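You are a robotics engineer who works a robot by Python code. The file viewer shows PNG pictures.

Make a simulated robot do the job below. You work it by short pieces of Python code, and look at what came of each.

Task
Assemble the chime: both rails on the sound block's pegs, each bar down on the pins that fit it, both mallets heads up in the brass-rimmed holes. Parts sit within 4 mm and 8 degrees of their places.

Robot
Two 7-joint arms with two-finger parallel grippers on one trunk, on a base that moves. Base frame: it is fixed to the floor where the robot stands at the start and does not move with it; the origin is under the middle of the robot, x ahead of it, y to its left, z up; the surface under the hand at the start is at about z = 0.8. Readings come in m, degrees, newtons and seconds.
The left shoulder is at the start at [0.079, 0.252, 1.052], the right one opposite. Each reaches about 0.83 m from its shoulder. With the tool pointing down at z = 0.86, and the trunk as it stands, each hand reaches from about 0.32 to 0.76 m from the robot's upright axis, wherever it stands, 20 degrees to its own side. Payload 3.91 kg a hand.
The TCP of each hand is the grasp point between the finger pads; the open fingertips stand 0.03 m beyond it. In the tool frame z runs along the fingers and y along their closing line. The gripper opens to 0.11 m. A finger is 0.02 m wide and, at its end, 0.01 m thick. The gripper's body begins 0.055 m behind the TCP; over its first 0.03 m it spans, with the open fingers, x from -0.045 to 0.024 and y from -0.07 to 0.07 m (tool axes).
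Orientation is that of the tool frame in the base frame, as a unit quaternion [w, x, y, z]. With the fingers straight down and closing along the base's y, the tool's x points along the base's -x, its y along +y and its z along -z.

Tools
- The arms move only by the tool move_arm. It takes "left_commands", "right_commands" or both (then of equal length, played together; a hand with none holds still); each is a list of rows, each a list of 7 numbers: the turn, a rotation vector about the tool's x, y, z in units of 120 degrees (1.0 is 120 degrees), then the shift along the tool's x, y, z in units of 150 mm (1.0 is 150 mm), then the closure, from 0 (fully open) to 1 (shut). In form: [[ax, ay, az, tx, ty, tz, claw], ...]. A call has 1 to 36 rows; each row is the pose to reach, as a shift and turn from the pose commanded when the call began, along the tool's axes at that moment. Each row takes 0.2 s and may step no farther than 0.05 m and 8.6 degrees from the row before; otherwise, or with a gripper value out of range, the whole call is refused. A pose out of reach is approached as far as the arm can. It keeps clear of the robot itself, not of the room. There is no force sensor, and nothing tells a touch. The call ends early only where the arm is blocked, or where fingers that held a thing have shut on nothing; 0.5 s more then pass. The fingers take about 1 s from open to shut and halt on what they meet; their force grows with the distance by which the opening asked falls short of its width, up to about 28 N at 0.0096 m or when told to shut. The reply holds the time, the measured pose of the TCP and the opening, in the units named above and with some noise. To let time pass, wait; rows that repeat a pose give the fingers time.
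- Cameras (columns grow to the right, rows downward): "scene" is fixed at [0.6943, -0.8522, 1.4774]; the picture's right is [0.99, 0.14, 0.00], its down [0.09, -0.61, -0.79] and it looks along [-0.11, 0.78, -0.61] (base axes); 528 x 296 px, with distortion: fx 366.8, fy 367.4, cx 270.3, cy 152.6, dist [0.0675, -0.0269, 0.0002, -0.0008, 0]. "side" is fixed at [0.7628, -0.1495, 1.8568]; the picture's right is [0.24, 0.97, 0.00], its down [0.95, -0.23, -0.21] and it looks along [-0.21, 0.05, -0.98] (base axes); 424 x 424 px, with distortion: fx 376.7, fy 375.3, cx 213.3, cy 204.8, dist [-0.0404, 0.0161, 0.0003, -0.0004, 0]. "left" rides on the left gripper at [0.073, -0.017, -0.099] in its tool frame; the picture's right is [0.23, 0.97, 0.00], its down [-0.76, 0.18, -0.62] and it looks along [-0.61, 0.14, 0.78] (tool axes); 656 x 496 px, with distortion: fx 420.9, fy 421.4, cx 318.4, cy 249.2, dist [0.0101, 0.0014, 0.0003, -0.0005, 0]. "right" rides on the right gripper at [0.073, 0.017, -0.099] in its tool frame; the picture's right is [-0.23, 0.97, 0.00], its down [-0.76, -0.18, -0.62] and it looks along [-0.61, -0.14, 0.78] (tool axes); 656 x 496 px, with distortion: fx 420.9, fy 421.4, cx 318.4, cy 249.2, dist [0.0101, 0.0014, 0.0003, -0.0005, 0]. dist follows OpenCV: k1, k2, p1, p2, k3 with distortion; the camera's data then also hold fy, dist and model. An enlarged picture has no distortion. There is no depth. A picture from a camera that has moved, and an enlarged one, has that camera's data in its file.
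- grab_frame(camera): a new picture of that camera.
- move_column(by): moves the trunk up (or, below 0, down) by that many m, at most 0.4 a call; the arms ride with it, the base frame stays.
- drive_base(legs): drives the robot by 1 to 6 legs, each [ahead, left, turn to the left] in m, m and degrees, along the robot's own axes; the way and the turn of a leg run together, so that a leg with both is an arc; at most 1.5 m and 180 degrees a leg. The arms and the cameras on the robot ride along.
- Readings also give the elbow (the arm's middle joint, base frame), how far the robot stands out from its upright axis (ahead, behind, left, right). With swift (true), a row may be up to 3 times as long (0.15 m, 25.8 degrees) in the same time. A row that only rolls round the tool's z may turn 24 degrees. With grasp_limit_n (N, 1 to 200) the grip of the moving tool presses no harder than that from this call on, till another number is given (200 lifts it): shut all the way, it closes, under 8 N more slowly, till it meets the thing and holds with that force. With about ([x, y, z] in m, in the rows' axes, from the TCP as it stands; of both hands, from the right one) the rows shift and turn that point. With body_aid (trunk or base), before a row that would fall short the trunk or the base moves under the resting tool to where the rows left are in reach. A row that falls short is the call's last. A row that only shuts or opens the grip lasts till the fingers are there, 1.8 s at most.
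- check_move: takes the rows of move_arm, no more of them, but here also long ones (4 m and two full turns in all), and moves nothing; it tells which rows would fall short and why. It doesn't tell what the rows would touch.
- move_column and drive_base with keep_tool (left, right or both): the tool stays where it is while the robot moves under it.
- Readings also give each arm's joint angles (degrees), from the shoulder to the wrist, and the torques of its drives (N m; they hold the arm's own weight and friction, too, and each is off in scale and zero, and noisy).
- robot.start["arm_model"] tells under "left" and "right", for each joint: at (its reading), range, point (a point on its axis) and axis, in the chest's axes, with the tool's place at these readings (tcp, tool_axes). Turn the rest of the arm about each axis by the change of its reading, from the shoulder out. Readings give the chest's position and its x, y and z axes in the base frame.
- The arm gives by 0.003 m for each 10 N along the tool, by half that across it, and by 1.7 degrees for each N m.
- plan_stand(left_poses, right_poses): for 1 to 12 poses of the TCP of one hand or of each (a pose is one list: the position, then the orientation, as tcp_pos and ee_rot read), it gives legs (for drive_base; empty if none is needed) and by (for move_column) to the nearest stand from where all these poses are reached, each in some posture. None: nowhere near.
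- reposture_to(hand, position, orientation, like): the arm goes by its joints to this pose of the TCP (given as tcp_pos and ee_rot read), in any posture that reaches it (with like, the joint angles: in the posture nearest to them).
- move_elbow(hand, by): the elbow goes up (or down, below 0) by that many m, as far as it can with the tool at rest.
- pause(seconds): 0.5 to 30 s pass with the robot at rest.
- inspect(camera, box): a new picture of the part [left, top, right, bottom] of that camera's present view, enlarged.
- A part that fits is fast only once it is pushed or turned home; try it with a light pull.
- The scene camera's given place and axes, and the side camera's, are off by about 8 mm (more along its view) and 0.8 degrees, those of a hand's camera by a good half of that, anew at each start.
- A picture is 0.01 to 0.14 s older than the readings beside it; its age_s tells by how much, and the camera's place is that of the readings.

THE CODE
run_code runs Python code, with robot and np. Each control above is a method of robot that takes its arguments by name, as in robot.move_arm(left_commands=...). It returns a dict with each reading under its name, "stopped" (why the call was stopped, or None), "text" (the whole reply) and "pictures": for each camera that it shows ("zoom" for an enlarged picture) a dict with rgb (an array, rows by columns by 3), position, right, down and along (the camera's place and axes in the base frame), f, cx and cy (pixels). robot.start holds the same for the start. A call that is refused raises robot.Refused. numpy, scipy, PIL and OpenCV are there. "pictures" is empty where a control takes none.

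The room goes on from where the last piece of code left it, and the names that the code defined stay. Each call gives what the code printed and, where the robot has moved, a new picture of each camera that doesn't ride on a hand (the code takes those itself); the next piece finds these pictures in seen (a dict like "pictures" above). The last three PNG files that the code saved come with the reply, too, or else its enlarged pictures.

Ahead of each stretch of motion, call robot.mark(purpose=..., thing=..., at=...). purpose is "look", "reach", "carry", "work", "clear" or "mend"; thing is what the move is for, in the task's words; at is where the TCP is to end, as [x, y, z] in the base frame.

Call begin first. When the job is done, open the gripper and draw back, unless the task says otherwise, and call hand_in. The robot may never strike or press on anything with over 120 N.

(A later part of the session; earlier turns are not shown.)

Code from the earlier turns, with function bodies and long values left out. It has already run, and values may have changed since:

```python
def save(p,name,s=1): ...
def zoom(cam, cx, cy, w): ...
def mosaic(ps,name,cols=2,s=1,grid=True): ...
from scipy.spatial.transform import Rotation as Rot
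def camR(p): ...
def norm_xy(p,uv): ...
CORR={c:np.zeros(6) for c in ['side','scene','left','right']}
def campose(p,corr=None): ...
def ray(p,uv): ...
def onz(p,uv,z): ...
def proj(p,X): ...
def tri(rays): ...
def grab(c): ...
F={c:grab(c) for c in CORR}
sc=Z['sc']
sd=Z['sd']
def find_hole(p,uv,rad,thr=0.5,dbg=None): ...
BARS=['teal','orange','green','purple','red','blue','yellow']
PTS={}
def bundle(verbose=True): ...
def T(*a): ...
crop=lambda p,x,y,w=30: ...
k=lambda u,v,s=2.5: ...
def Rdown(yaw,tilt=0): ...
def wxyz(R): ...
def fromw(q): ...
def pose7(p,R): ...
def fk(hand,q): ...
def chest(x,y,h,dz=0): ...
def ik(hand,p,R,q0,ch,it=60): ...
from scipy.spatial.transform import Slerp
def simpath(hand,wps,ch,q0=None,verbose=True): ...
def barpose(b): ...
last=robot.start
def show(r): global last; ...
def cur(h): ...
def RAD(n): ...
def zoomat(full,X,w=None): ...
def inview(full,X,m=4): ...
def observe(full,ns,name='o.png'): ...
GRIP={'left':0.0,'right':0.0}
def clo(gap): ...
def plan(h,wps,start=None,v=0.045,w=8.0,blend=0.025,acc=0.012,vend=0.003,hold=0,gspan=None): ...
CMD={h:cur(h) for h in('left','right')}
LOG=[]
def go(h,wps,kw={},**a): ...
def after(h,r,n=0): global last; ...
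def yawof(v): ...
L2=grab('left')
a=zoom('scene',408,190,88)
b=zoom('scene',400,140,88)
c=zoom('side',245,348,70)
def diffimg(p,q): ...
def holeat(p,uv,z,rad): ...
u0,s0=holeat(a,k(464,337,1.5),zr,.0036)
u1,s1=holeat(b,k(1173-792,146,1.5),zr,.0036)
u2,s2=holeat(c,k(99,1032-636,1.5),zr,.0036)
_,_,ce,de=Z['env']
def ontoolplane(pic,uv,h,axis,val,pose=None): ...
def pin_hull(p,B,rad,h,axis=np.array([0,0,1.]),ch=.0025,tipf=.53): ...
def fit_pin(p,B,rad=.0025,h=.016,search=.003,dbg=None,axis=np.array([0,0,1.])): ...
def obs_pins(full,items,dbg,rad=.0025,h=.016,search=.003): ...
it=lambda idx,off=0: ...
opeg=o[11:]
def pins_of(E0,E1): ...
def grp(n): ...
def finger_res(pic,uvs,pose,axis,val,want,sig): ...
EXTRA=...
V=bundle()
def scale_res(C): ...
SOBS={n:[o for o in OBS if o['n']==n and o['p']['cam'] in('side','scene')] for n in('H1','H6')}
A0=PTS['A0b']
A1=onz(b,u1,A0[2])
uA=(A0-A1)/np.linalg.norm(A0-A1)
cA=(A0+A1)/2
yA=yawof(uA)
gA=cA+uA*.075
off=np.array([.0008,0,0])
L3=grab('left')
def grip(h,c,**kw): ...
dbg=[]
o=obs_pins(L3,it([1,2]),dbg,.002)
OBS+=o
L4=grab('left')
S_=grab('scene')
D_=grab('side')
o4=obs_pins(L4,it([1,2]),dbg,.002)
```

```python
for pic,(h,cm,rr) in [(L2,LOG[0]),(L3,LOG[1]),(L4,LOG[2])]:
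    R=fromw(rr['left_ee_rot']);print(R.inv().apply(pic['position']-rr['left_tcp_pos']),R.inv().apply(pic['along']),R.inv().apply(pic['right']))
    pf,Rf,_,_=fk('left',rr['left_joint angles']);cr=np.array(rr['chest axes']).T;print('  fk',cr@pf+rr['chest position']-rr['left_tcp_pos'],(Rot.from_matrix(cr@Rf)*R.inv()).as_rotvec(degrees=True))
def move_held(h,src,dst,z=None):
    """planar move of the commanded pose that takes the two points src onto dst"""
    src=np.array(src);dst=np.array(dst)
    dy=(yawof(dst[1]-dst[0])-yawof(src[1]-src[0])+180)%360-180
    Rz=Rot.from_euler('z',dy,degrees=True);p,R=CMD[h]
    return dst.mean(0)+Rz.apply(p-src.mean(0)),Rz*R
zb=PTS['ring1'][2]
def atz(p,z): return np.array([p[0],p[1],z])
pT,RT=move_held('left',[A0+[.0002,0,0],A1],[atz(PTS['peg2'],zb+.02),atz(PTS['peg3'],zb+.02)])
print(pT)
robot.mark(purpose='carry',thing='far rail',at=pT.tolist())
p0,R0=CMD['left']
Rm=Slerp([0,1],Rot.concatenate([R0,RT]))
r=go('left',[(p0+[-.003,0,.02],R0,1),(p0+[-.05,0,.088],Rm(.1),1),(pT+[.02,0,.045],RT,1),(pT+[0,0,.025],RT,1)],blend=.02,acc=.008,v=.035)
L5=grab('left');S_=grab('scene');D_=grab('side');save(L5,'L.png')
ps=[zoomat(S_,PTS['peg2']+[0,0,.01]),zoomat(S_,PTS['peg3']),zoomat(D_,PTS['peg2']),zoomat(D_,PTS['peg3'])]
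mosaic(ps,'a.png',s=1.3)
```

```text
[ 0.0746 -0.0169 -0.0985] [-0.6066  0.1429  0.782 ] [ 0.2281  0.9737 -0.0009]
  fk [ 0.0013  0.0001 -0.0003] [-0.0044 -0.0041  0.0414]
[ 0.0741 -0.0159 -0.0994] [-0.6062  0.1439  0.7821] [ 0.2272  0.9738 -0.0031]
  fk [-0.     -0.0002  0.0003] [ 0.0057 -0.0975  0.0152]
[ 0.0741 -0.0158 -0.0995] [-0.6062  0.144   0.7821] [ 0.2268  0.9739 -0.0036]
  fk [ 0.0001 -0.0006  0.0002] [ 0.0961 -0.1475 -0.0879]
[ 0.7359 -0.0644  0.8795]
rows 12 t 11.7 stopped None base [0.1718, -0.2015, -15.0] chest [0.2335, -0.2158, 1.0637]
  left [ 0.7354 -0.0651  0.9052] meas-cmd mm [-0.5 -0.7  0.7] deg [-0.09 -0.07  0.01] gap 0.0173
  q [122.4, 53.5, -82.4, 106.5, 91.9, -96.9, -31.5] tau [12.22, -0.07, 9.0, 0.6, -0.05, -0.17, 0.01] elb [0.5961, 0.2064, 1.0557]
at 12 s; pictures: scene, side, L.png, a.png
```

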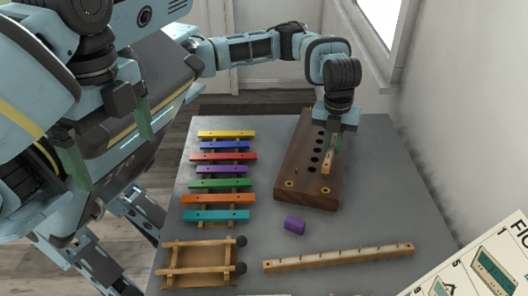

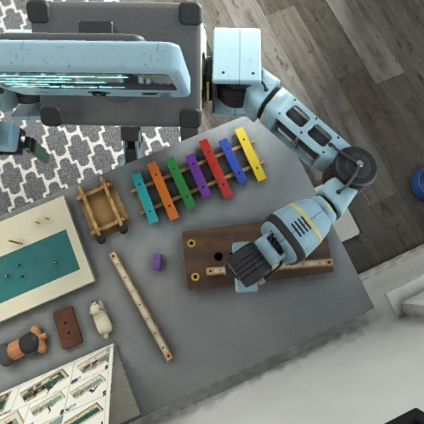

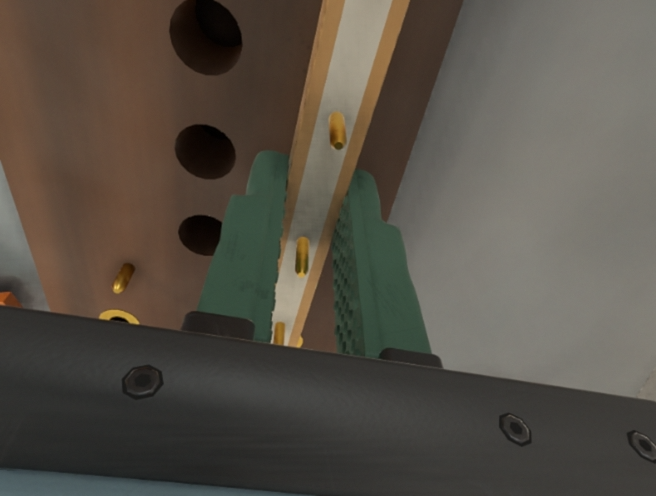

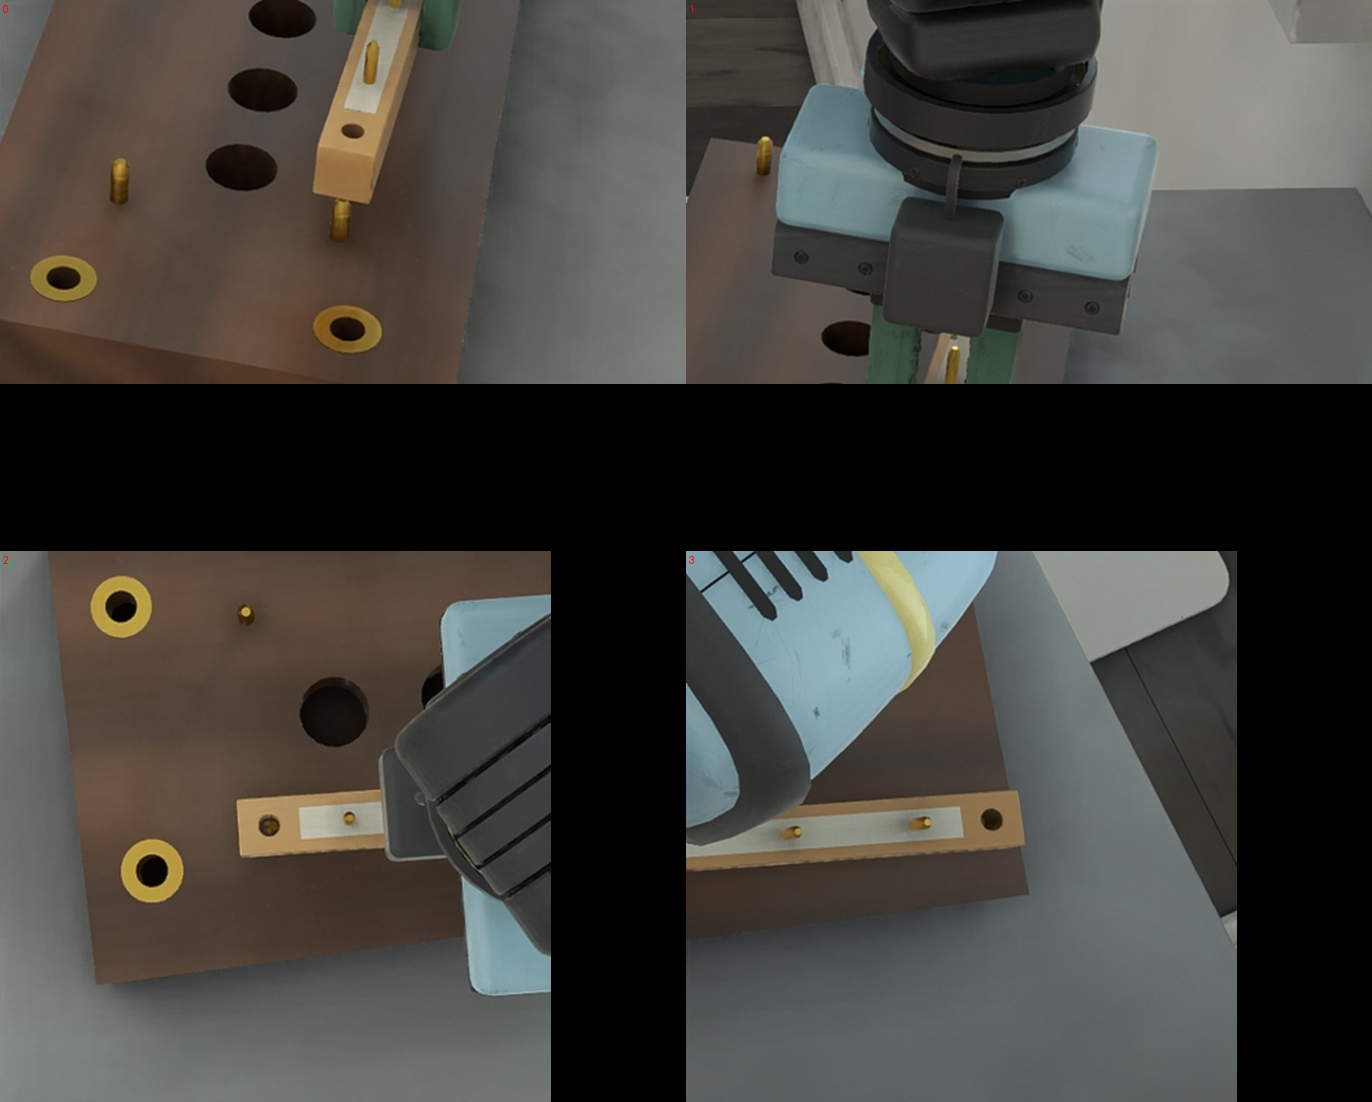

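```python
dbg=[]
def hole_ray(p,uv,z,rad):
    X=onz(p,uv,z);dist=(X-p['position'])@p['along']
    cc,el,s=find_hole(p,uv,rad*p['f']/dist*1.1,dbg=dbg);return cc,s
ua,sa=hole_ray(ps[0],k(353,131,1.3),.89,.0036);ub,sb=hole_ray(ps[2],k(269,825-551,1.3),.89,.0036);uc,s3=hole_ray(ps[3],k(991-686,819-551,1.3),.89,.0036)
E0,e=tri([ray(ps[0],ua),ray(ps[2],ub)]);print(E0,e,sa,sb,s3,'off',(E0-PTS['peg2'])*1000)
for dz in(-.003,0,.0015,.003):
    E1=onz(ps[3],uc,E0[2]+dz);print(dz,(E1-PTS['peg3'])*1000,np.linalg.norm(E1-E0))
print('peg dist',np.linalg.norm(PTS['peg3']-PTS['peg2']))
# slip in hand: same pixels as before?
L5b=dict(L5);
for kk in('position','right','down','along'):L5b[kk]=L4[kk]
for o in o4:
    M=o['B']+[0,0,.008];dist=(M-L4['position'])@L4['along']
    p=zoomat(L5b,M,.045*420/dist)
    for kk in('position','right','down','along'):p[kk]=L4[kk]
    B2,uv,s=fit_pin(p,o['B'],.002);print('slip',(B2-o['B'])*1000,s)
mosaic(dbg,'p.png',cols=8,s=2)
o5=observe(L5,['H1']);dbg=[];o5+=obs_pins(L5,[('peg0',atz(PTS['peg0'],zb))],dbg,.003)
```

```text
[ 0.7227 -0.1413  0.8903] [np.float64(0.00010374794817343157), np.float64(0.00010374794817318788)] 0.07089562591463433 0.11482259658005745 0.07175084227754495 off [ 0.4972 -1.33   37.3682]
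-0.003 [ 0.2165  0.1997 34.3682] 0.30506666130823373
0 [ 0.1681 -0.7498 37.3682] 0.3041077839819291
0.0015 [ 0.144  -1.2246 38.8682] 0.30363944161569
0.003 [ 0.1198 -1.6994 40.3682] 0.30317854267128863
peg dist 0.3035917796126219
slip [-0.0155 -0.0639  0.    ] 0.9354030346707412
slip [ 0.0028 -0.0619  0.    ] 0.7770906657478847
0 H1 [21.3 25.8] sd 0.17 off [0.01 0.29]
0 left peg0 off [ 0.11 -0.12] score 0.69
at 12 s; pictures: p.png, o.png
```

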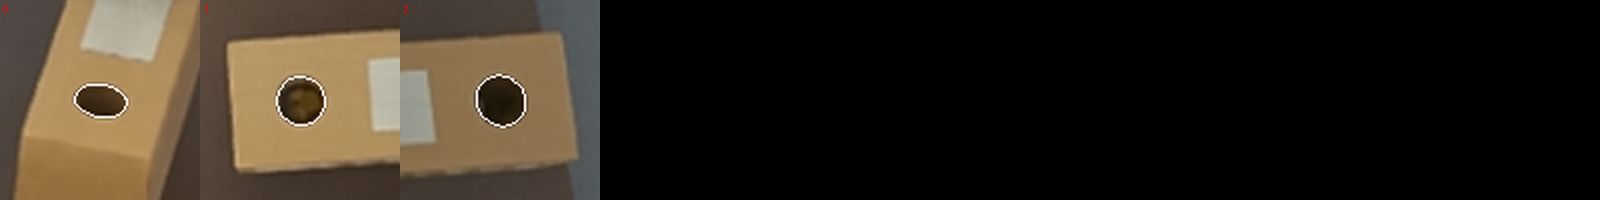

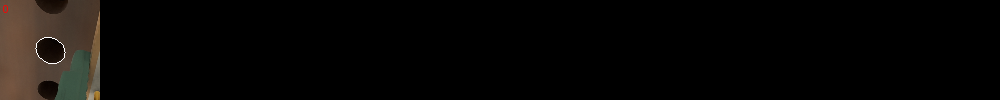

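```python
p0,R0=CMD['left'];d=np.array([-.00035,.00105,0])
r=go('left',[(p0+d+[0,0,-.004],R0,1),(p0+d+[0,0,-.015],R0,1)],blend=.002,acc=.003,v=.005,vend=.002)
def railcheck(pa_,pb_,z):
    global dbg,S_,D_
    S_=grab('scene');D_=grab('side');dbg=[]
    Xa,Xb=atz(PTS[pa_],z),atz(PTS[pb_],z)
    ps=[zoomat(S_,Xa),zoomat(S_,Xb),zoomat(D_,Xa),zoomat(D_,Xb)]
    mosaic(ps,'a.png',s=1.3)
    ua,sa=hole_ray(ps[0],proj(ps[0],Xa),z,.0036);ub,sb=hole_ray(ps[2],proj(ps[2],Xa),z,.0036)
    E0,e=tri([ray(ps[0],ua),ray(ps[2],ub)]);print('E0',E0,'off',(E0-Xa)*1000,round(sa,2),round(sb,2))
    try:
        uc,s3=hole_ray(ps[3],proj(ps[3],Xb),z,.0036)
        E1=onz(ps[3],uc,E0[2]);print('E1 off',(E1-Xb)*1000,'len',np.linalg.norm(E1-E0),round(s3,2))
    except Exception as ex: E1=None;print('no E1')
    return E0,E1
E0,E1=railcheck('peg2','peg3',.8753)
```

```text
rows 4 t 12.9 stopped None base [0.1718, -0.2015, -15.0] chest [0.2331, -0.2153, 1.0621]
  left [ 0.735  -0.0613  0.8889] meas-cmd mm [-0.5  2.  -0.6] deg [-0.25 -0.06  0.01] gap 0.0173
  q [122.4, 54.1, -84.7, 107.0, 91.2, -94.6, -31.7] tau [11.9, 0.66, 9.02, 0.54, -0.15, 0.04, 0.04] elb [0.5939, 0.2083, 1.057]
E0 [ 0.7223 -0.1397  0.8754] off [0.1031 0.2904 0.0501] 0.07 0.08
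E1 off [-0.165   0.7622  0.0501] len 0.30401127298334785 0.12
at 13 s; pictures: scene, side, a.png
```

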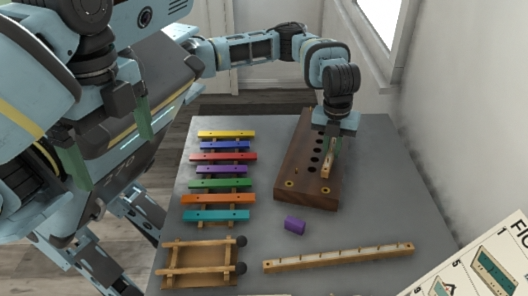

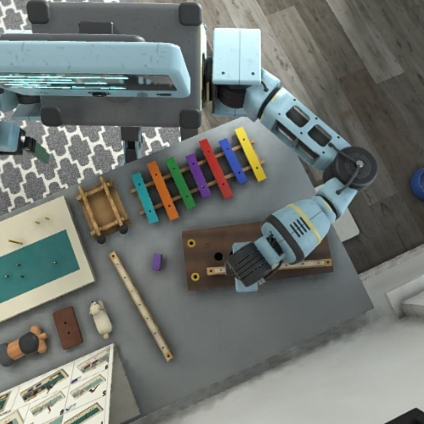

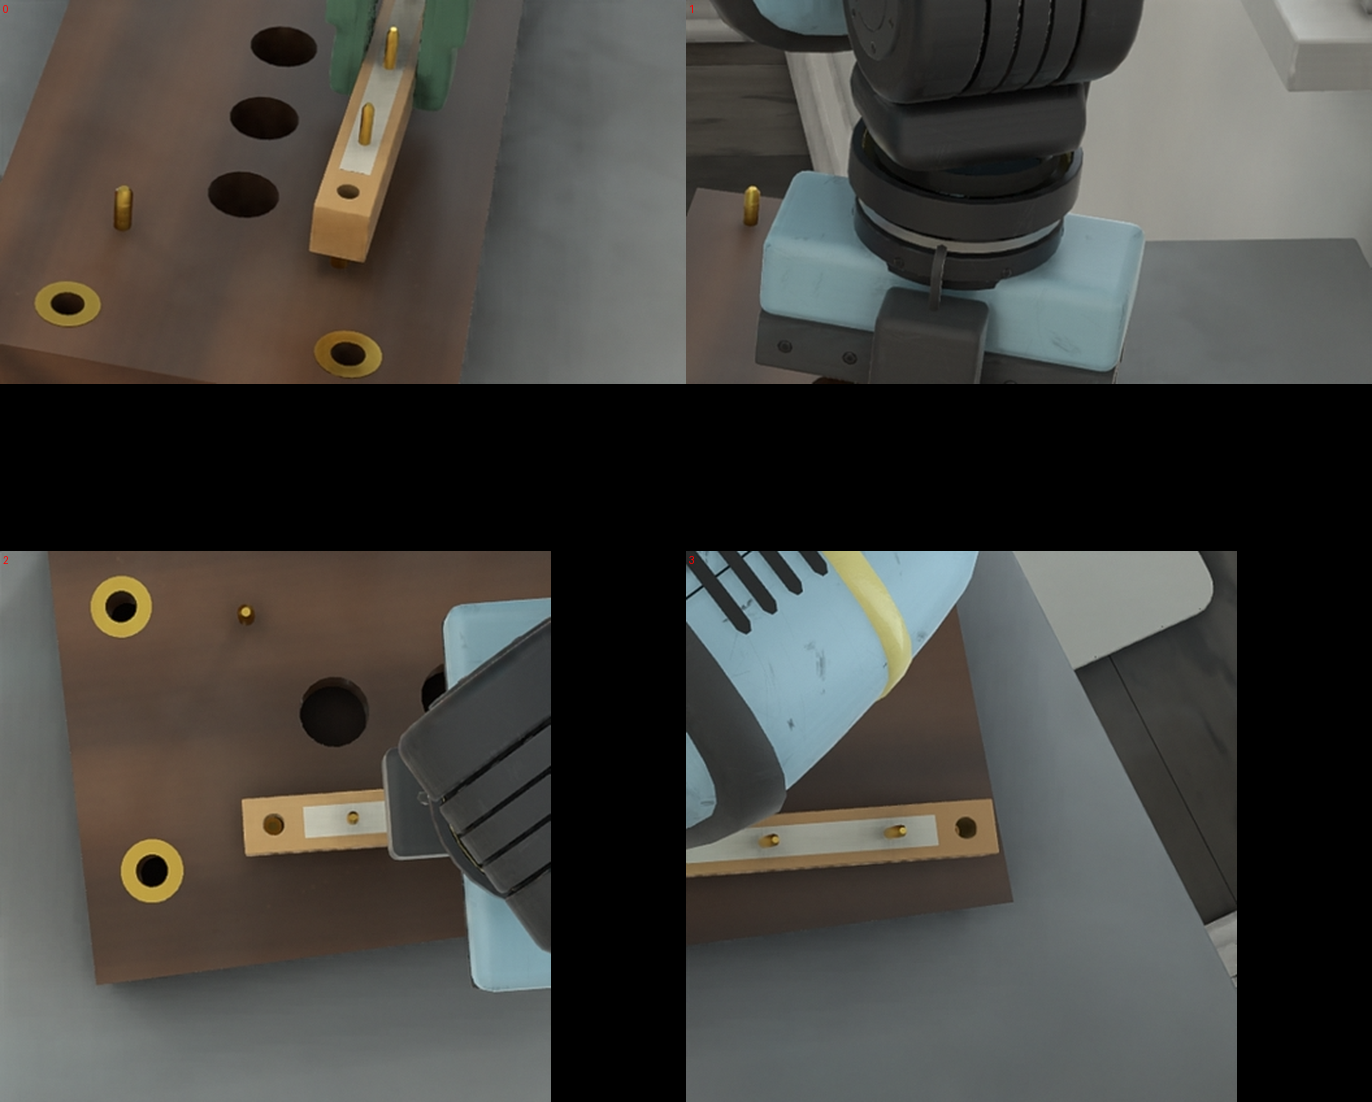

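```python
p0,R0=CMD['left'];pT=p0+[0,-.0003,-.0128]
robot.mark(purpose='work',thing='far rail onto the pegs',at=pT.tolist())
r=go('left',[(pT,R0,1)],acc=.003,v=.005,vend=.002)
E0,E1=railcheck('peg2','peg3',.865)
```

```text
rows 4 t 13.8 stopped None base [0.1718, -0.2015, -15.0] chest [0.2326, -0.2152, 1.0622]
  left [ 0.736  -0.063   0.8784] meas-cmd mm [0.5 0.6 1.7] deg [-0.09 -0.07  0.01] gap 0.0173
  q [121.2, 54.1, -85.0, 107.1, 90.1, -93.7, -31.7] tau [10.43, -1.98, 7.95, 0.64, -0.06, 0.37, 0.07] elb [0.5946, 0.2096, 1.0496]
E0 [ 0.7217 -0.1397  0.8648] off [-0.4657  0.2444 -0.1655] 0.1 0.1
E1 off [-0.5036  0.6006 -0.1655] len 0.30393635339479125 0.09
at 14 s; pictures: scene, side, a.png
```

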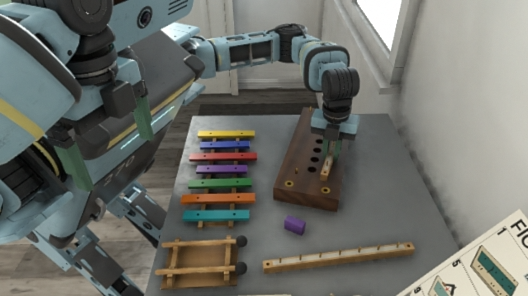

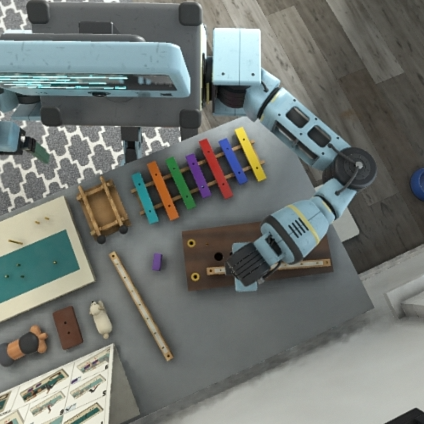

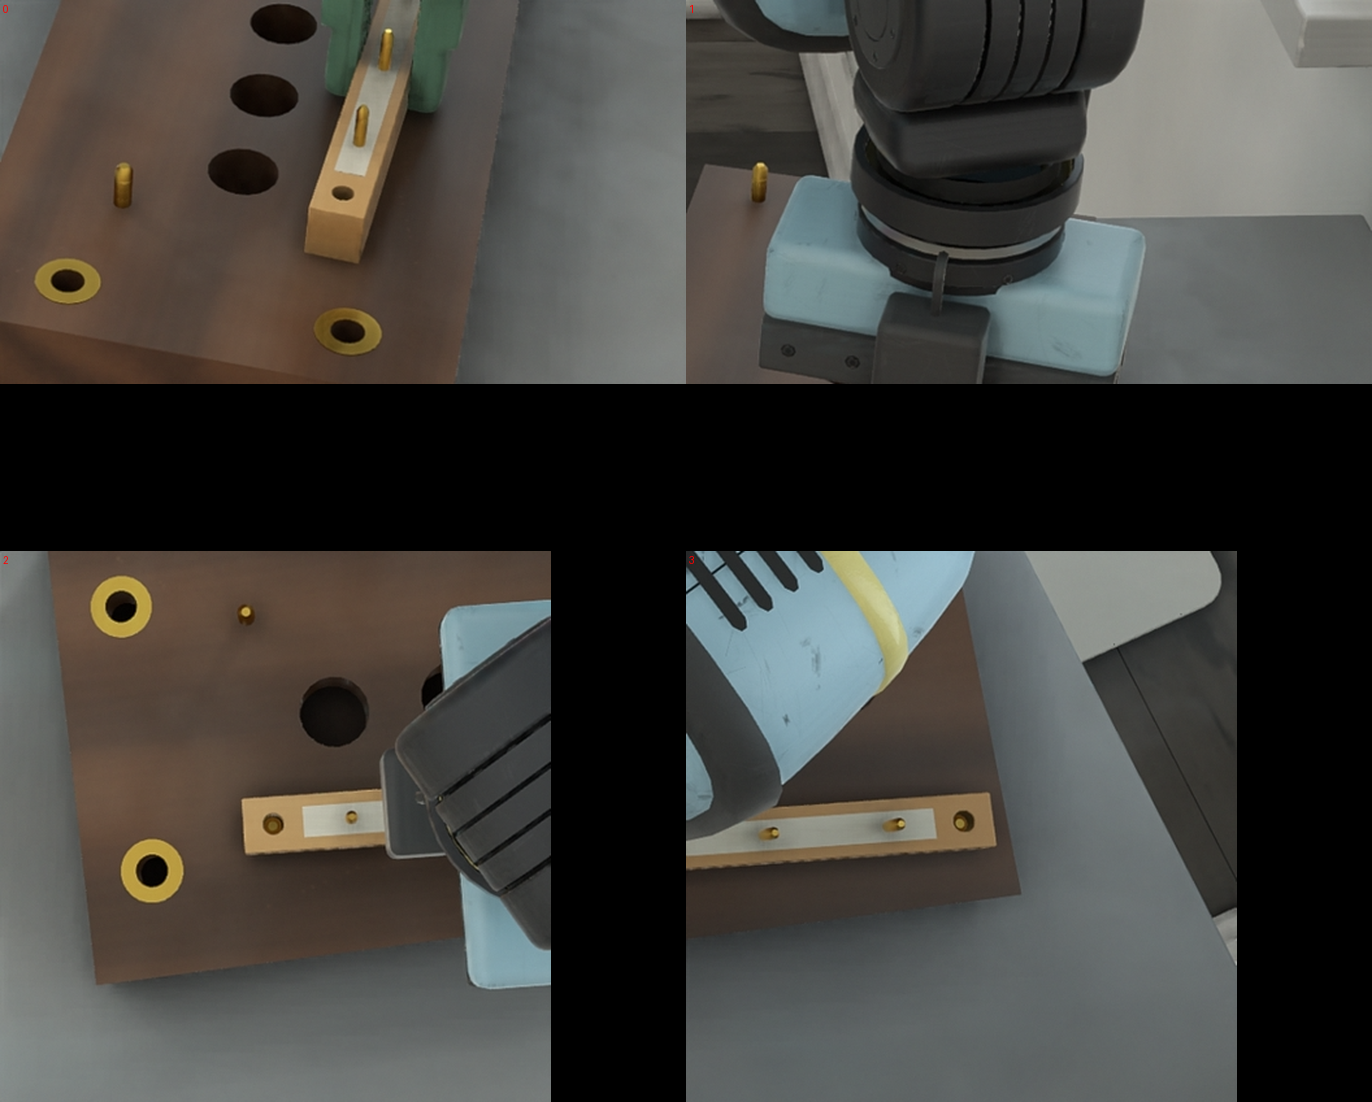

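```python
print('card',T(F['scene'],k(1298,524),F['side'],k(283,858)))
_=observe(D_,['B0','B1','ring1','ring2'])
B0,B1=PTS['B0'],PTS['B1'];uB=(B0-B1)/np.linalg.norm(B0-B1);yB=yawof(uB);gB=(B0+B1)/2+uB*.02;gB[2]=B0[2]+.0145;print(gB,yB)
p0,R0=CMD['left'];c36=clo(.04)
wB=[(p0+[0,0,.06],R0,c36),(gB+[-.005,.03,.095],Rdown(yB+5),c36),(gB+[0,0,.045],Rdown(yB),c36)]
print(robot.check_move(left_commands=plan('left',wB+[(gB,Rdown(yB),c36)],start=CMD['left']))['text'])
```

```text
card (array([ 0.8964, -0.4033,  1.0746]), array([84.02, 84.02]))
0 B0 [6.8 7.2] sd 0.07 off [ 0.12 -0.  ]
1 B1 [7.  7.4] sd 0.10 off [0.03 0.05]
2 ring1 [10.7 10.8] sd 0.06 off [-0.15 -0.04]
3 ring2 [10.8 11. ] sd 0.05 off [-0.14 -0.13]
[ 0.7436 -0.3499  0.833 ] -162.6511080717034
every row is in reach
at 14 s; pictures: scene, side, o.png
```

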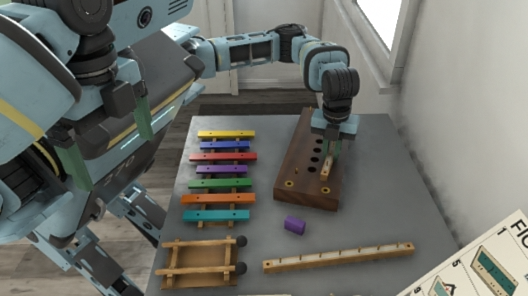

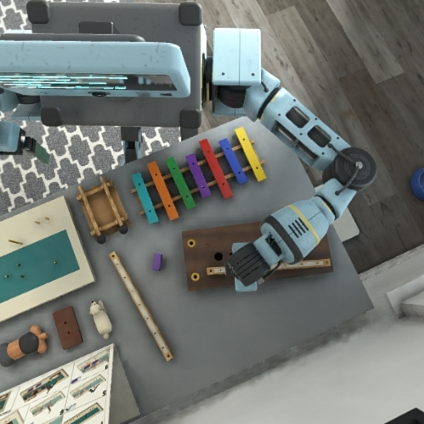

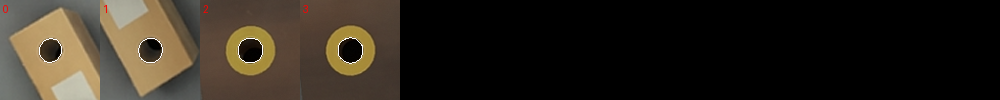

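```python
print(onz(F['side'],k(283,858),.7985))
robot.mark(purpose='clear',thing='far rail',at=(p0+[0,0,.06]).tolist())
r=grip('left',c36)
robot.mark(purpose='reach',thing='near rail',at=gB.tolist())
r=go('left',wB,blend=.02)
L6=grab('left');S_=grab('scene');D_=grab('side');save(L6,'L.png')
ob=observe(S_,['B0','B1'])+observe(D_,['B0','B1'],'o2.png')
```

```text
[ 0.8435 -0.4383  0.7985]
rows 1 t 14.4 stopped None base [0.1718, -0.2015, -15.0] chest [0.233, -0.2154, 1.0621]
  left [ 0.7362 -0.0623  0.876 ] meas-cmd mm [ 0.7  1.3 -0.7] deg [ 0.   -0.    0.01] gap 0.0399
  q [121.0, 54.1, -85.1, 107.2, 90.0, -93.5, -31.7] tau [11.56, 0.83, 8.91, 1.02, -0.09, 0.07, 0.01] elb [0.5924, 0.2112, 1.0488]
rows 14 t 17.8 stopped None base [0.1718, -0.2015, -15.0] chest [0.2349, -0.2154, 1.0613]
  left [ 0.7448 -0.3489  0.878 ] meas-cmd mm [ 1.2  1.  -0. ] deg [ 0.02 -0.11  0.01] gap 0.0399
  q [123.3, 5.9, -86.9, 66.8, 89.0, -93.0, -86.7] tau [15.3, 0.4, 8.29, 1.07, 0.01, 0.04, 0.05] elb [0.6379, -0.0599, 1.0512]
0 B0 [6.1 7.2] sd 0.09 off [-0.06 -0.02]
1 B1 [5.3 8. ] sd 0.11 off [ 0.01 -0.01]
0 B0 [6.8 7.2] sd 0.07 off [ 0.12 -0.  ]
1 B1 [7.1 7.4] sd 0.08 off [0.03 0.03]
at 18 s; pictures: scene, side, L.png, o.png, o2.png
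```

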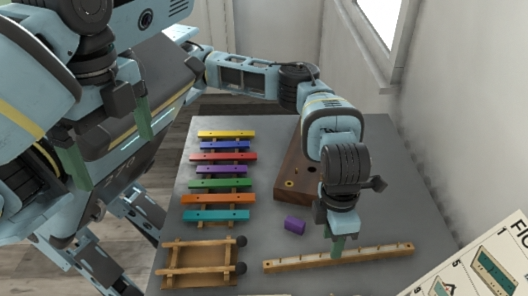

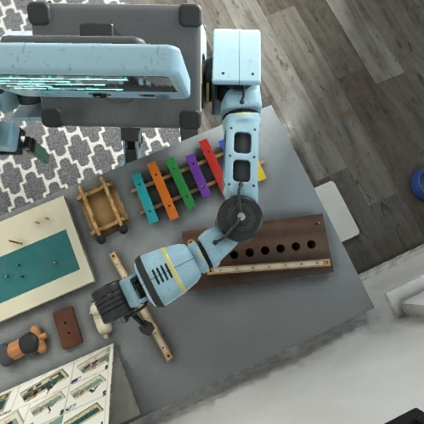

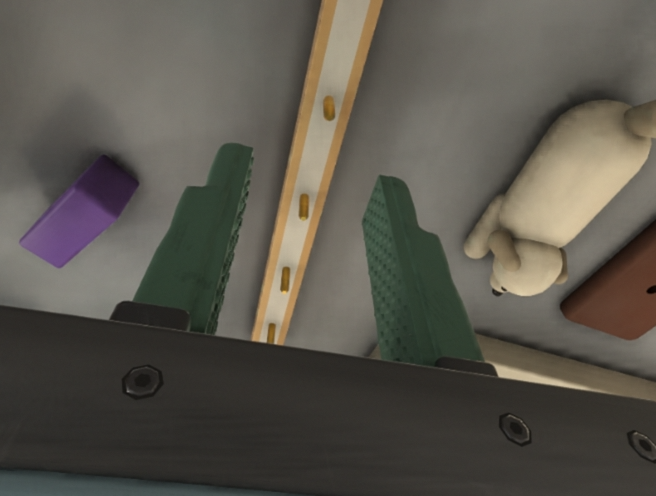

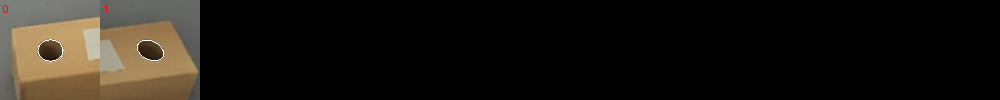

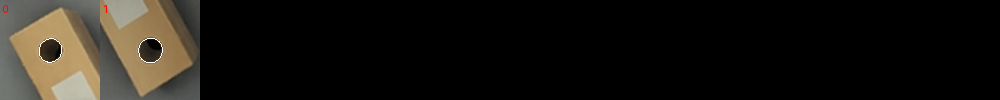

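```python
dbg=[];pb=pins_of(B0,B1);itB=lambda idx:[(f'pinB{i}',pb[i]) for i in idx]
oB=obs_pins(L6,itB([1,2,3]),dbg,.002)
for pic,idx in[(sc[4],[1,2]),(sd[4],[1,2,3])]:
    for i in idx:
        B2,uv,s=fit_pin(pic,pb[i],.002,dbg=dbg);print(pic['cam'],i,(B2-pb[i])*1000,s);oB.append(dict(n=f'pinB{i}',p=pic,uv=uv,sd=0,sig=.5))
pf=pins_of(E0,E1)
oF=obs_pins(D_,[(f'pinF{i}',pf[i]) for i in range(7)],dbg,.002)
mosaic(dbg,'p.png',cols=8)
r=go('left',[(gB+[-.0005,-.0005,0],Rdown(yB),clo(.034))],acc=.008)
r=grip('left',1.0)
S_=grab('scene');D_=grab('side');L7=grab('left')
ob=observe(S_,['B0','B1'])+observe(D_,['B0','B1'],'o2.png')
```

```text
0 left pinB1 off [ 0.66 -1.38] score 1.11
1 left pinB2 off [ 0.74 -1.31] score 0.94
2 left pinB3 off [ 0.8  -1.25] score 0.78
scene 1 [ 0.0421 -0.0966  0.    ] 1.3885635154152183
scene 2 [-0.0114 -0.0882  0.    ] 1.3342446602353224
side 1 [ 0.0045 -0.1249  0.    ] 1.483661117342066
side 2 [-0.0172 -0.1199  0.    ] 1.4672278678048987
side 3 [-0.1067 -0.1239  0.    ] 1.4170979536037387
8 side pinF0 off [-0.01  0.01] score 1.55
9 side pinF1 off [0.03 0.09] score 1.40
10 side pinF2 off [0.06 0.02] score 1.43
11 side pinF3 off [-0.01 -0.09] score 1.47
12 side pinF4 off [ 0.15 -0.  ] score 1.41
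13 side pinF5 off [0.02 0.04] score 1.43
14 side pinF6 off [-0.04 -0.02] score 1.50
rows 5 t 19.2 stopped None base [0.1718, -0.2015, -15.0] chest [0.2349, -0.2154, 1.0613]
  left [ 0.743  -0.3508  0.833 ] meas-cmd mm [-0.1 -0.4 -0. ] deg [ 0.   -0.    0.01] gap 0.0356
  q [119.1, 5.7, -88.3, 66.4, 85.9, -89.6, -86.9] tau [15.74, -1.46, 8.15, 0.98, -0.16, 0.09, 0.03] elb [0.6391, -0.0568, 1.0243]
rows 1 t 19.8 stopped None base [0.1718, -0.2015, -15.0] chest [0.2348, -0.2154, 1.0613]
  left [ 0.7429 -0.3509  0.8331] meas-cmd mm [-0.2 -0.5  0.1] deg [ 0.   -0.    0.01] gap 0.0175
  q [119.1, 5.7, -88.3, 66.4, 85.9, -89.6, -86.8] tau [15.79, -0.65, 7.96, 0.83, -0.08, -0.01, -0.02] elb [0.6391, -0.0568, 1.0243]
0 B0 [6.1 7.3] sd 0.12 off [-0.33  0.78]
1 B1 [5.3 7.9] sd 0.11 off [-0.14  0.47]
0 B0 [6.8 7.1] sd 0.07 off [-0.17  0.8 ]
1 B1 [6.9 7.4] sd 0.06 off [-0.18  0.48]
at 20 s; pictures: scene, side, p.png, o.png, o2.png
```

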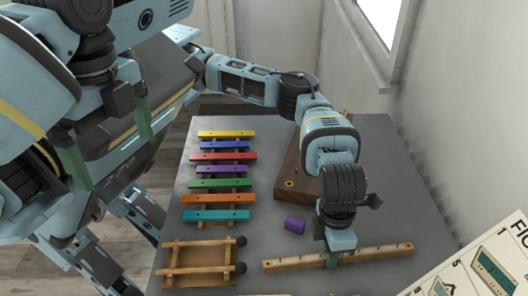

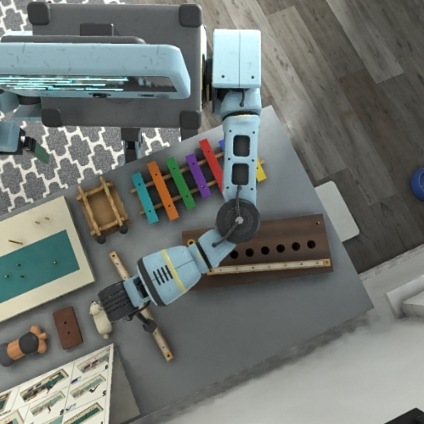

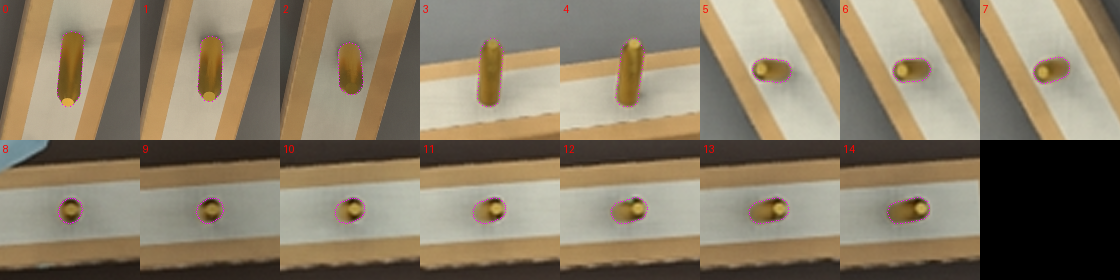

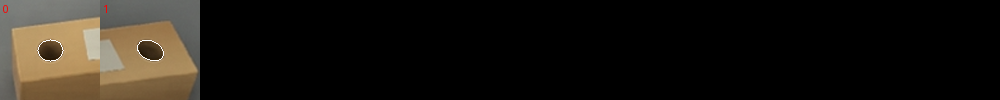

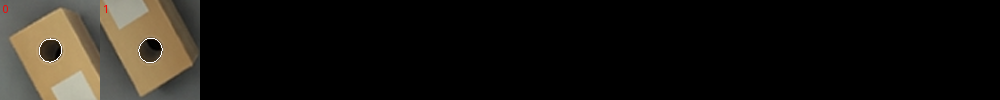

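```python
src=[B0+[-.00025,.0008,0],B1+[-.00016,.00048,0]]
pT,RT=move_held('left',src,[atz(PTS['peg0'],zb+.02),atz(PTS['peg1'],zb+.02)]);print(pT)
robot.mark(purpose='carry',thing='near rail',at=pT.tolist())
p0,R0=CMD['left'];Rm=Slerp([0,1],Rot.concatenate([R0,RT]))
r=go('left',[(p0+[0,0,.045],R0,1),(p0+[-.015,.06,.108],Rm(.12),1),(pT+[0,-.02,.055],RT,1),(pT+[0,0,.023],RT,1)],blend=.025,acc=.009,v=.04)
S_=grab('scene');D_=grab('side');L8=grab('left');save(L8,'L.png')
E0n,E1n=railcheck('peg0','peg1',.888)
```

```text
[ 0.6585 -0.0008  0.8795]
rows 16 t 23.4 stopped None base [0.1718, -0.2015, -15.0] chest [0.2336, -0.2151, 1.063]
  left [0.6595 0.     0.9026] meas-cmd mm [1.  0.8 0.1] deg [-0.16  0.   -0.05] gap 0.0175
  q [122.6, 69.9, -82.0, 125.7, 94.5, -96.3, -22.0] tau [8.91, -0.44, 8.46, 0.08, -0.03, -0.14, -0.01] elb [0.5299, 0.2799, 1.0558]
E0 [ 0.6512 -0.1314  0.888 ] off [ 0.5854  0.4462 -0.0424] 0.06 0.09
E1 off [ 1.5563  0.1884 -0.0424] len 0.30375263052743545 0.1
at 23 s; pictures: scene, side, L.png, a.png
```

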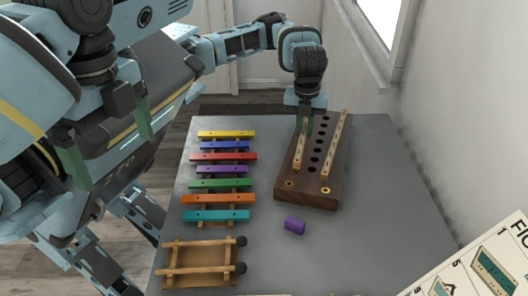

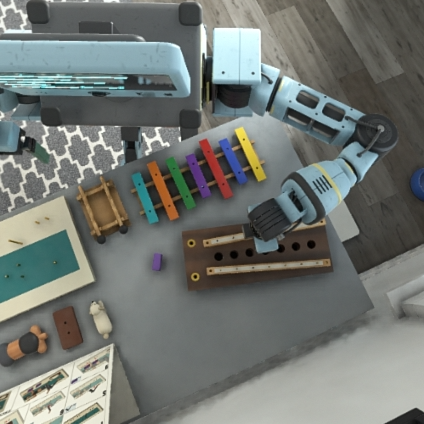

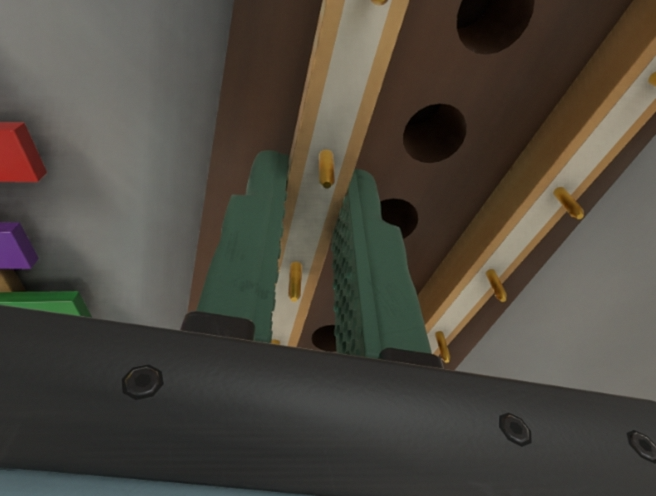

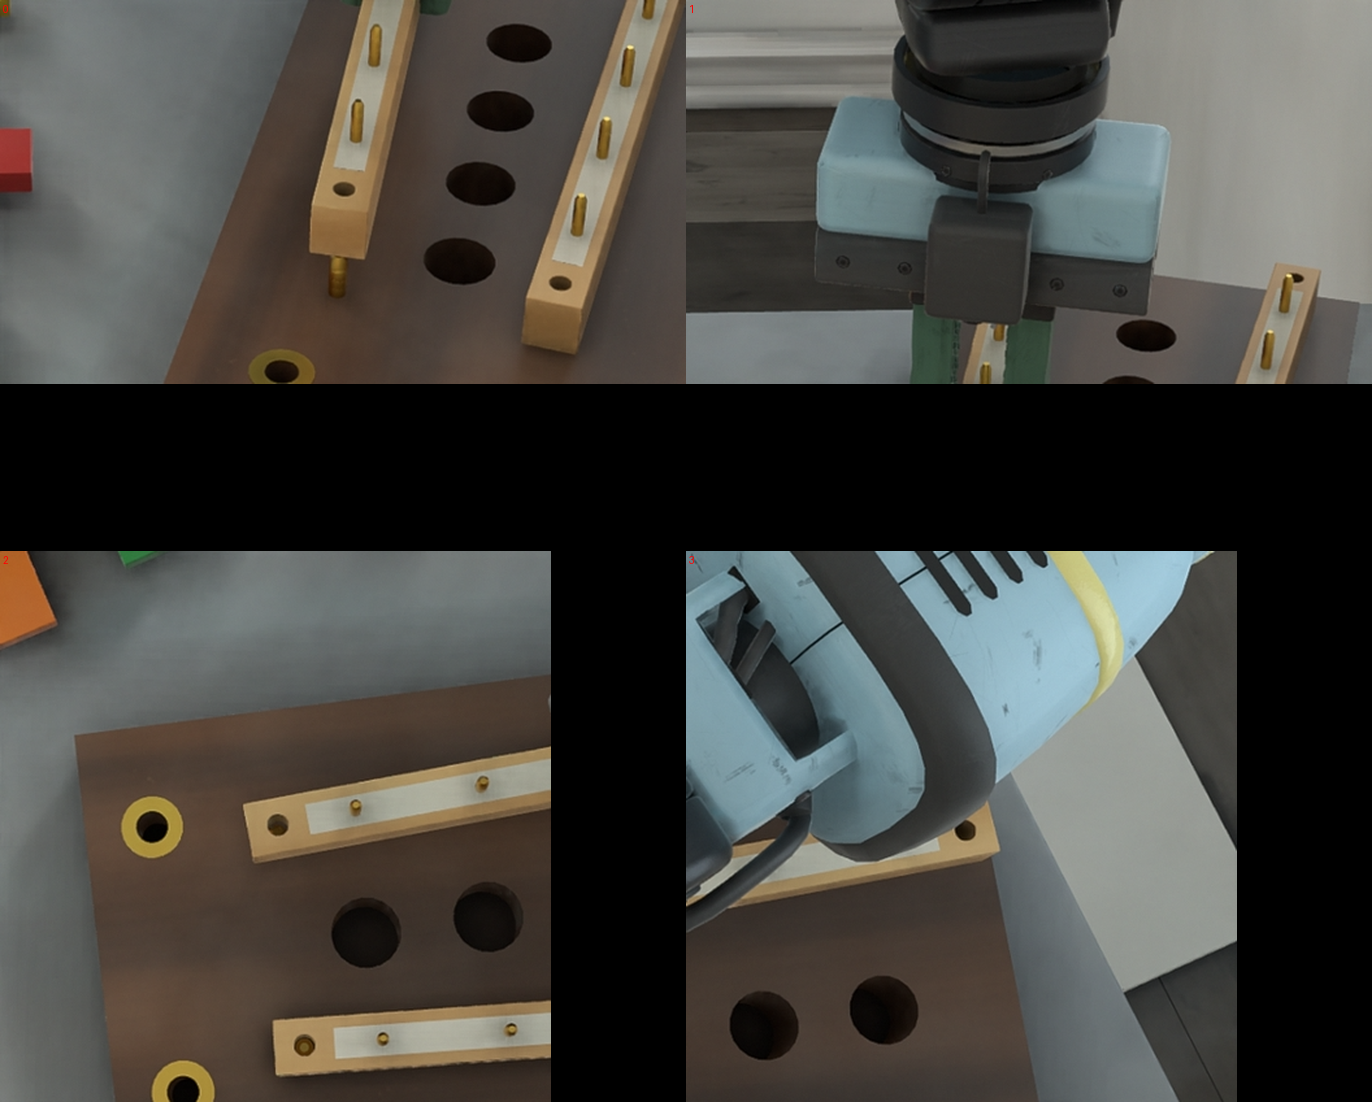

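```python
dbg=[];oF+=obs_pins(L8,[(f'pinF{i}',pf[i]) for i in (2,3)],dbg,.002)+obs_pins(S_,[(f'pinF{i}',pf[i]) for i in range(7)],dbg,.002)
pT,RT=move_held('left',[E0n,E1n],[atz(PTS['peg0'],.8648),atz(PTS['peg1'],.8648)]);pT[0]+=.0002
robot.mark(purpose='work',thing='near rail onto the pegs',at=(pT-[0,0,.0022]).tolist())
r=go('left',[(pT+[0,0,.0195],RT,1),(pT+[0,0,-.0022],RT,1)],blend=.002,acc=.003,v=.005,vend=.002)
E0n,E1n=railcheck('peg0','peg1',.865)
```

```text
0 left pinF2 off [-0.15  0.61] score 0.75
1 left pinF3 off [-0.17  0.27] score 0.68
2 scene pinF0 off [ 0.1  -0.17] score 1.71
3 scene pinF1 off [ 0.04 -0.34] score 1.65
4 scene pinF2 off [ 0.09 -0.18] score 1.58
5 scene pinF3 off [-0.01 -0.07] score 1.66
6 scene pinF4 off [-0.01 -0.06] score 1.61
7 scene pinF5 off [-0.03 -0.18] score 1.56
8 scene pinF6 off [ 0.13 -0.27] score 1.62
rows 6 t 24.9 stopped None base [0.1718, -0.2015, -15.0] chest [0.2332, -0.2152, 1.0631]
  left [ 0.658  -0.0004  0.8798] meas-cmd mm [0.3 0.7 2.7] deg [-0.   -0.16 -0.23] gap 0.0175
  q [119.6, 70.2, -83.2, 126.2, 91.4, -93.7, -22.0] tau [7.13, 0.61, 7.1, 0.58, 0.03, 0.16, -0.05] elb [0.5299, 0.2806, 1.0464]
E0 [ 0.6507 -0.1314  0.8646] off [ 0.0827  0.4758 -0.427 ] 0.09 0.06
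E1 off [ 0.462   0.3875 -0.427 ] len 0.3038894225466263 0.09
at 25 s; pictures: scene, side, a.png
```

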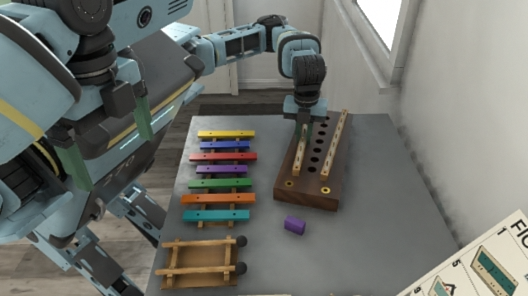

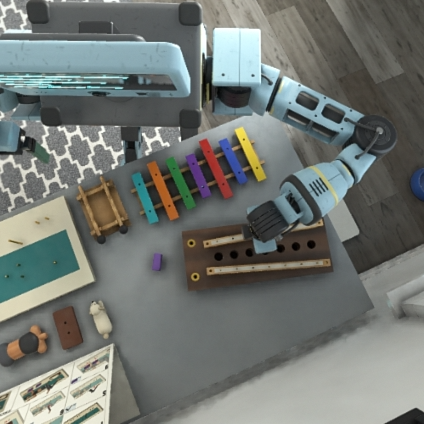

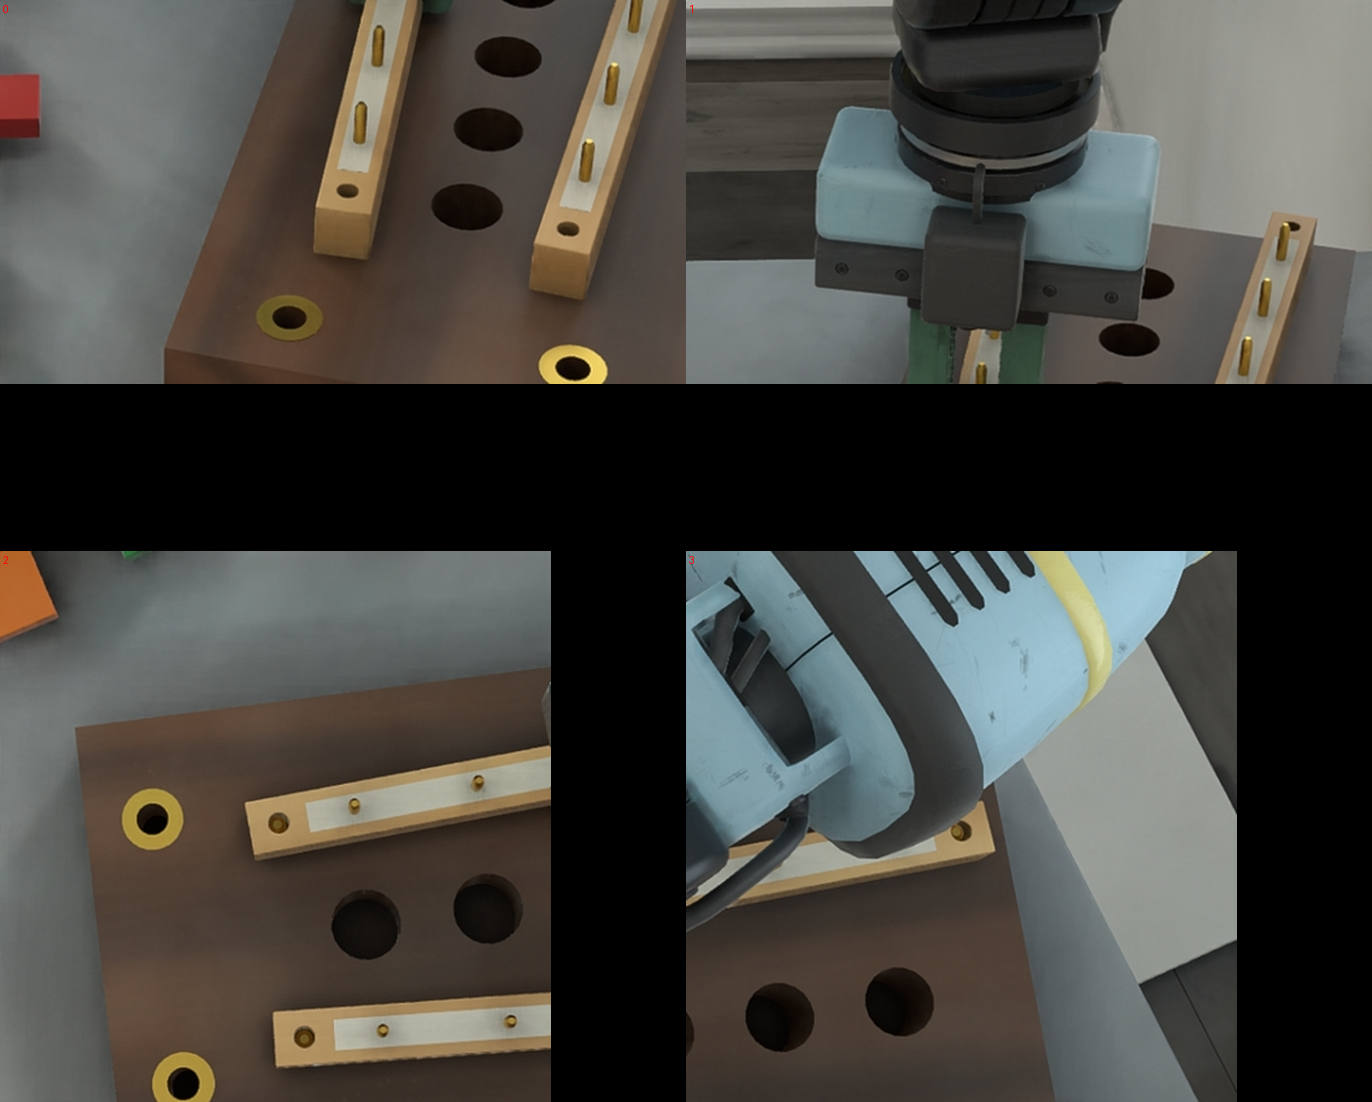

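```python
p0,R0=CMD['left'];cR,yR=barpose('red');c42=clo(.042)
back=.17*np.array([np.cos(np.radians(-15)),np.sin(np.radians(-15)),0])
pE=atz(cR,.935)+back
robot.mark(purpose='clear',thing='near rail',at=pE.tolist())
r=grip('left',c42)
r=go('left',[(p0+[0,0,.058],R0,c42),(pE,Rdown(yR),c42)],blend=.018)
robot.mark(purpose='reach',thing='red bar',at=atz(cR,.8335).tolist())
b0=np.array(last['robot x, y, heading'])
r=robot.drive_base(legs=[[-.17,0,0]]);show(r)
L9=grab('left');S_=grab('scene');D_=grab('side');R9=grab('right');save(L9,'L.png');save(R9,'R.png')
```

```text
rows 1 t 25.4 stopped None base [0.1718, -0.2015, -15.0] chest [0.2336, -0.2152, 1.063]
  left [ 0.6584 -0.0002  0.877 ] meas-cmd mm [ 0.7  0.9 -0.1] deg [ 0.08 -0.08  0.01] gap 0.0424
  q [119.4, 70.2, -83.3, 126.3, 91.1, -93.5, -21.8] tau [8.42, 1.36, 8.08, 0.44, -0.06, 0.14, -0.01] elb [0.5315, 0.2797, 1.0503]
rows 18 t 29.4 stopped None base [0.1718, -0.2015, -15.0] chest [0.2337, -0.2168, 1.0631]
  left [ 0.6032 -0.1     0.934 ] meas-cmd mm [ 0.4  0.1 -1. ] deg [ 0.22  0.13 -0.06] gap 0.0424
  q [131.4, 53.1, -84.8, 130.9, 102.0, -95.8, 103.4] tau [9.91, -1.27, 7.88, -0.14, 0.0, 0.1, -0.11] elb [0.5953, 0.2058, 1.0884]
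t 31.5 stopped None base [0.0147, -0.1558, -15.1] chest [0.0721, -0.1719, 1.0629]
  left [0.4407, -0.0561, 0.9349] yaw 10.21 z [-0.0002  0.002  -1.    ] gap 0.0424 q [131.4, 53.1, -84.7, 131.0, 102.0, -95.8, 103.9] tau [9.73, -1.68, 7.85, -0.31, 0.02, 0.02, -0.04] elb [0.4316, 0.2499, 1.0888]
  right [0.2582, -0.4268, 1.1635] yaw -15.06 z [ 0.  0. -1.] gap 0.11 q [156.4, 44.7, -66.6, 117.8, -42.5, 115.1, -90.4] tau [10.88, -2.92, 5.15, -4.21, -0.02, 0.06, -0.07] elb [0.1651, -0.6798, 1.2023]
at 31 s; pictures: scene, side, L.png, R.png
```

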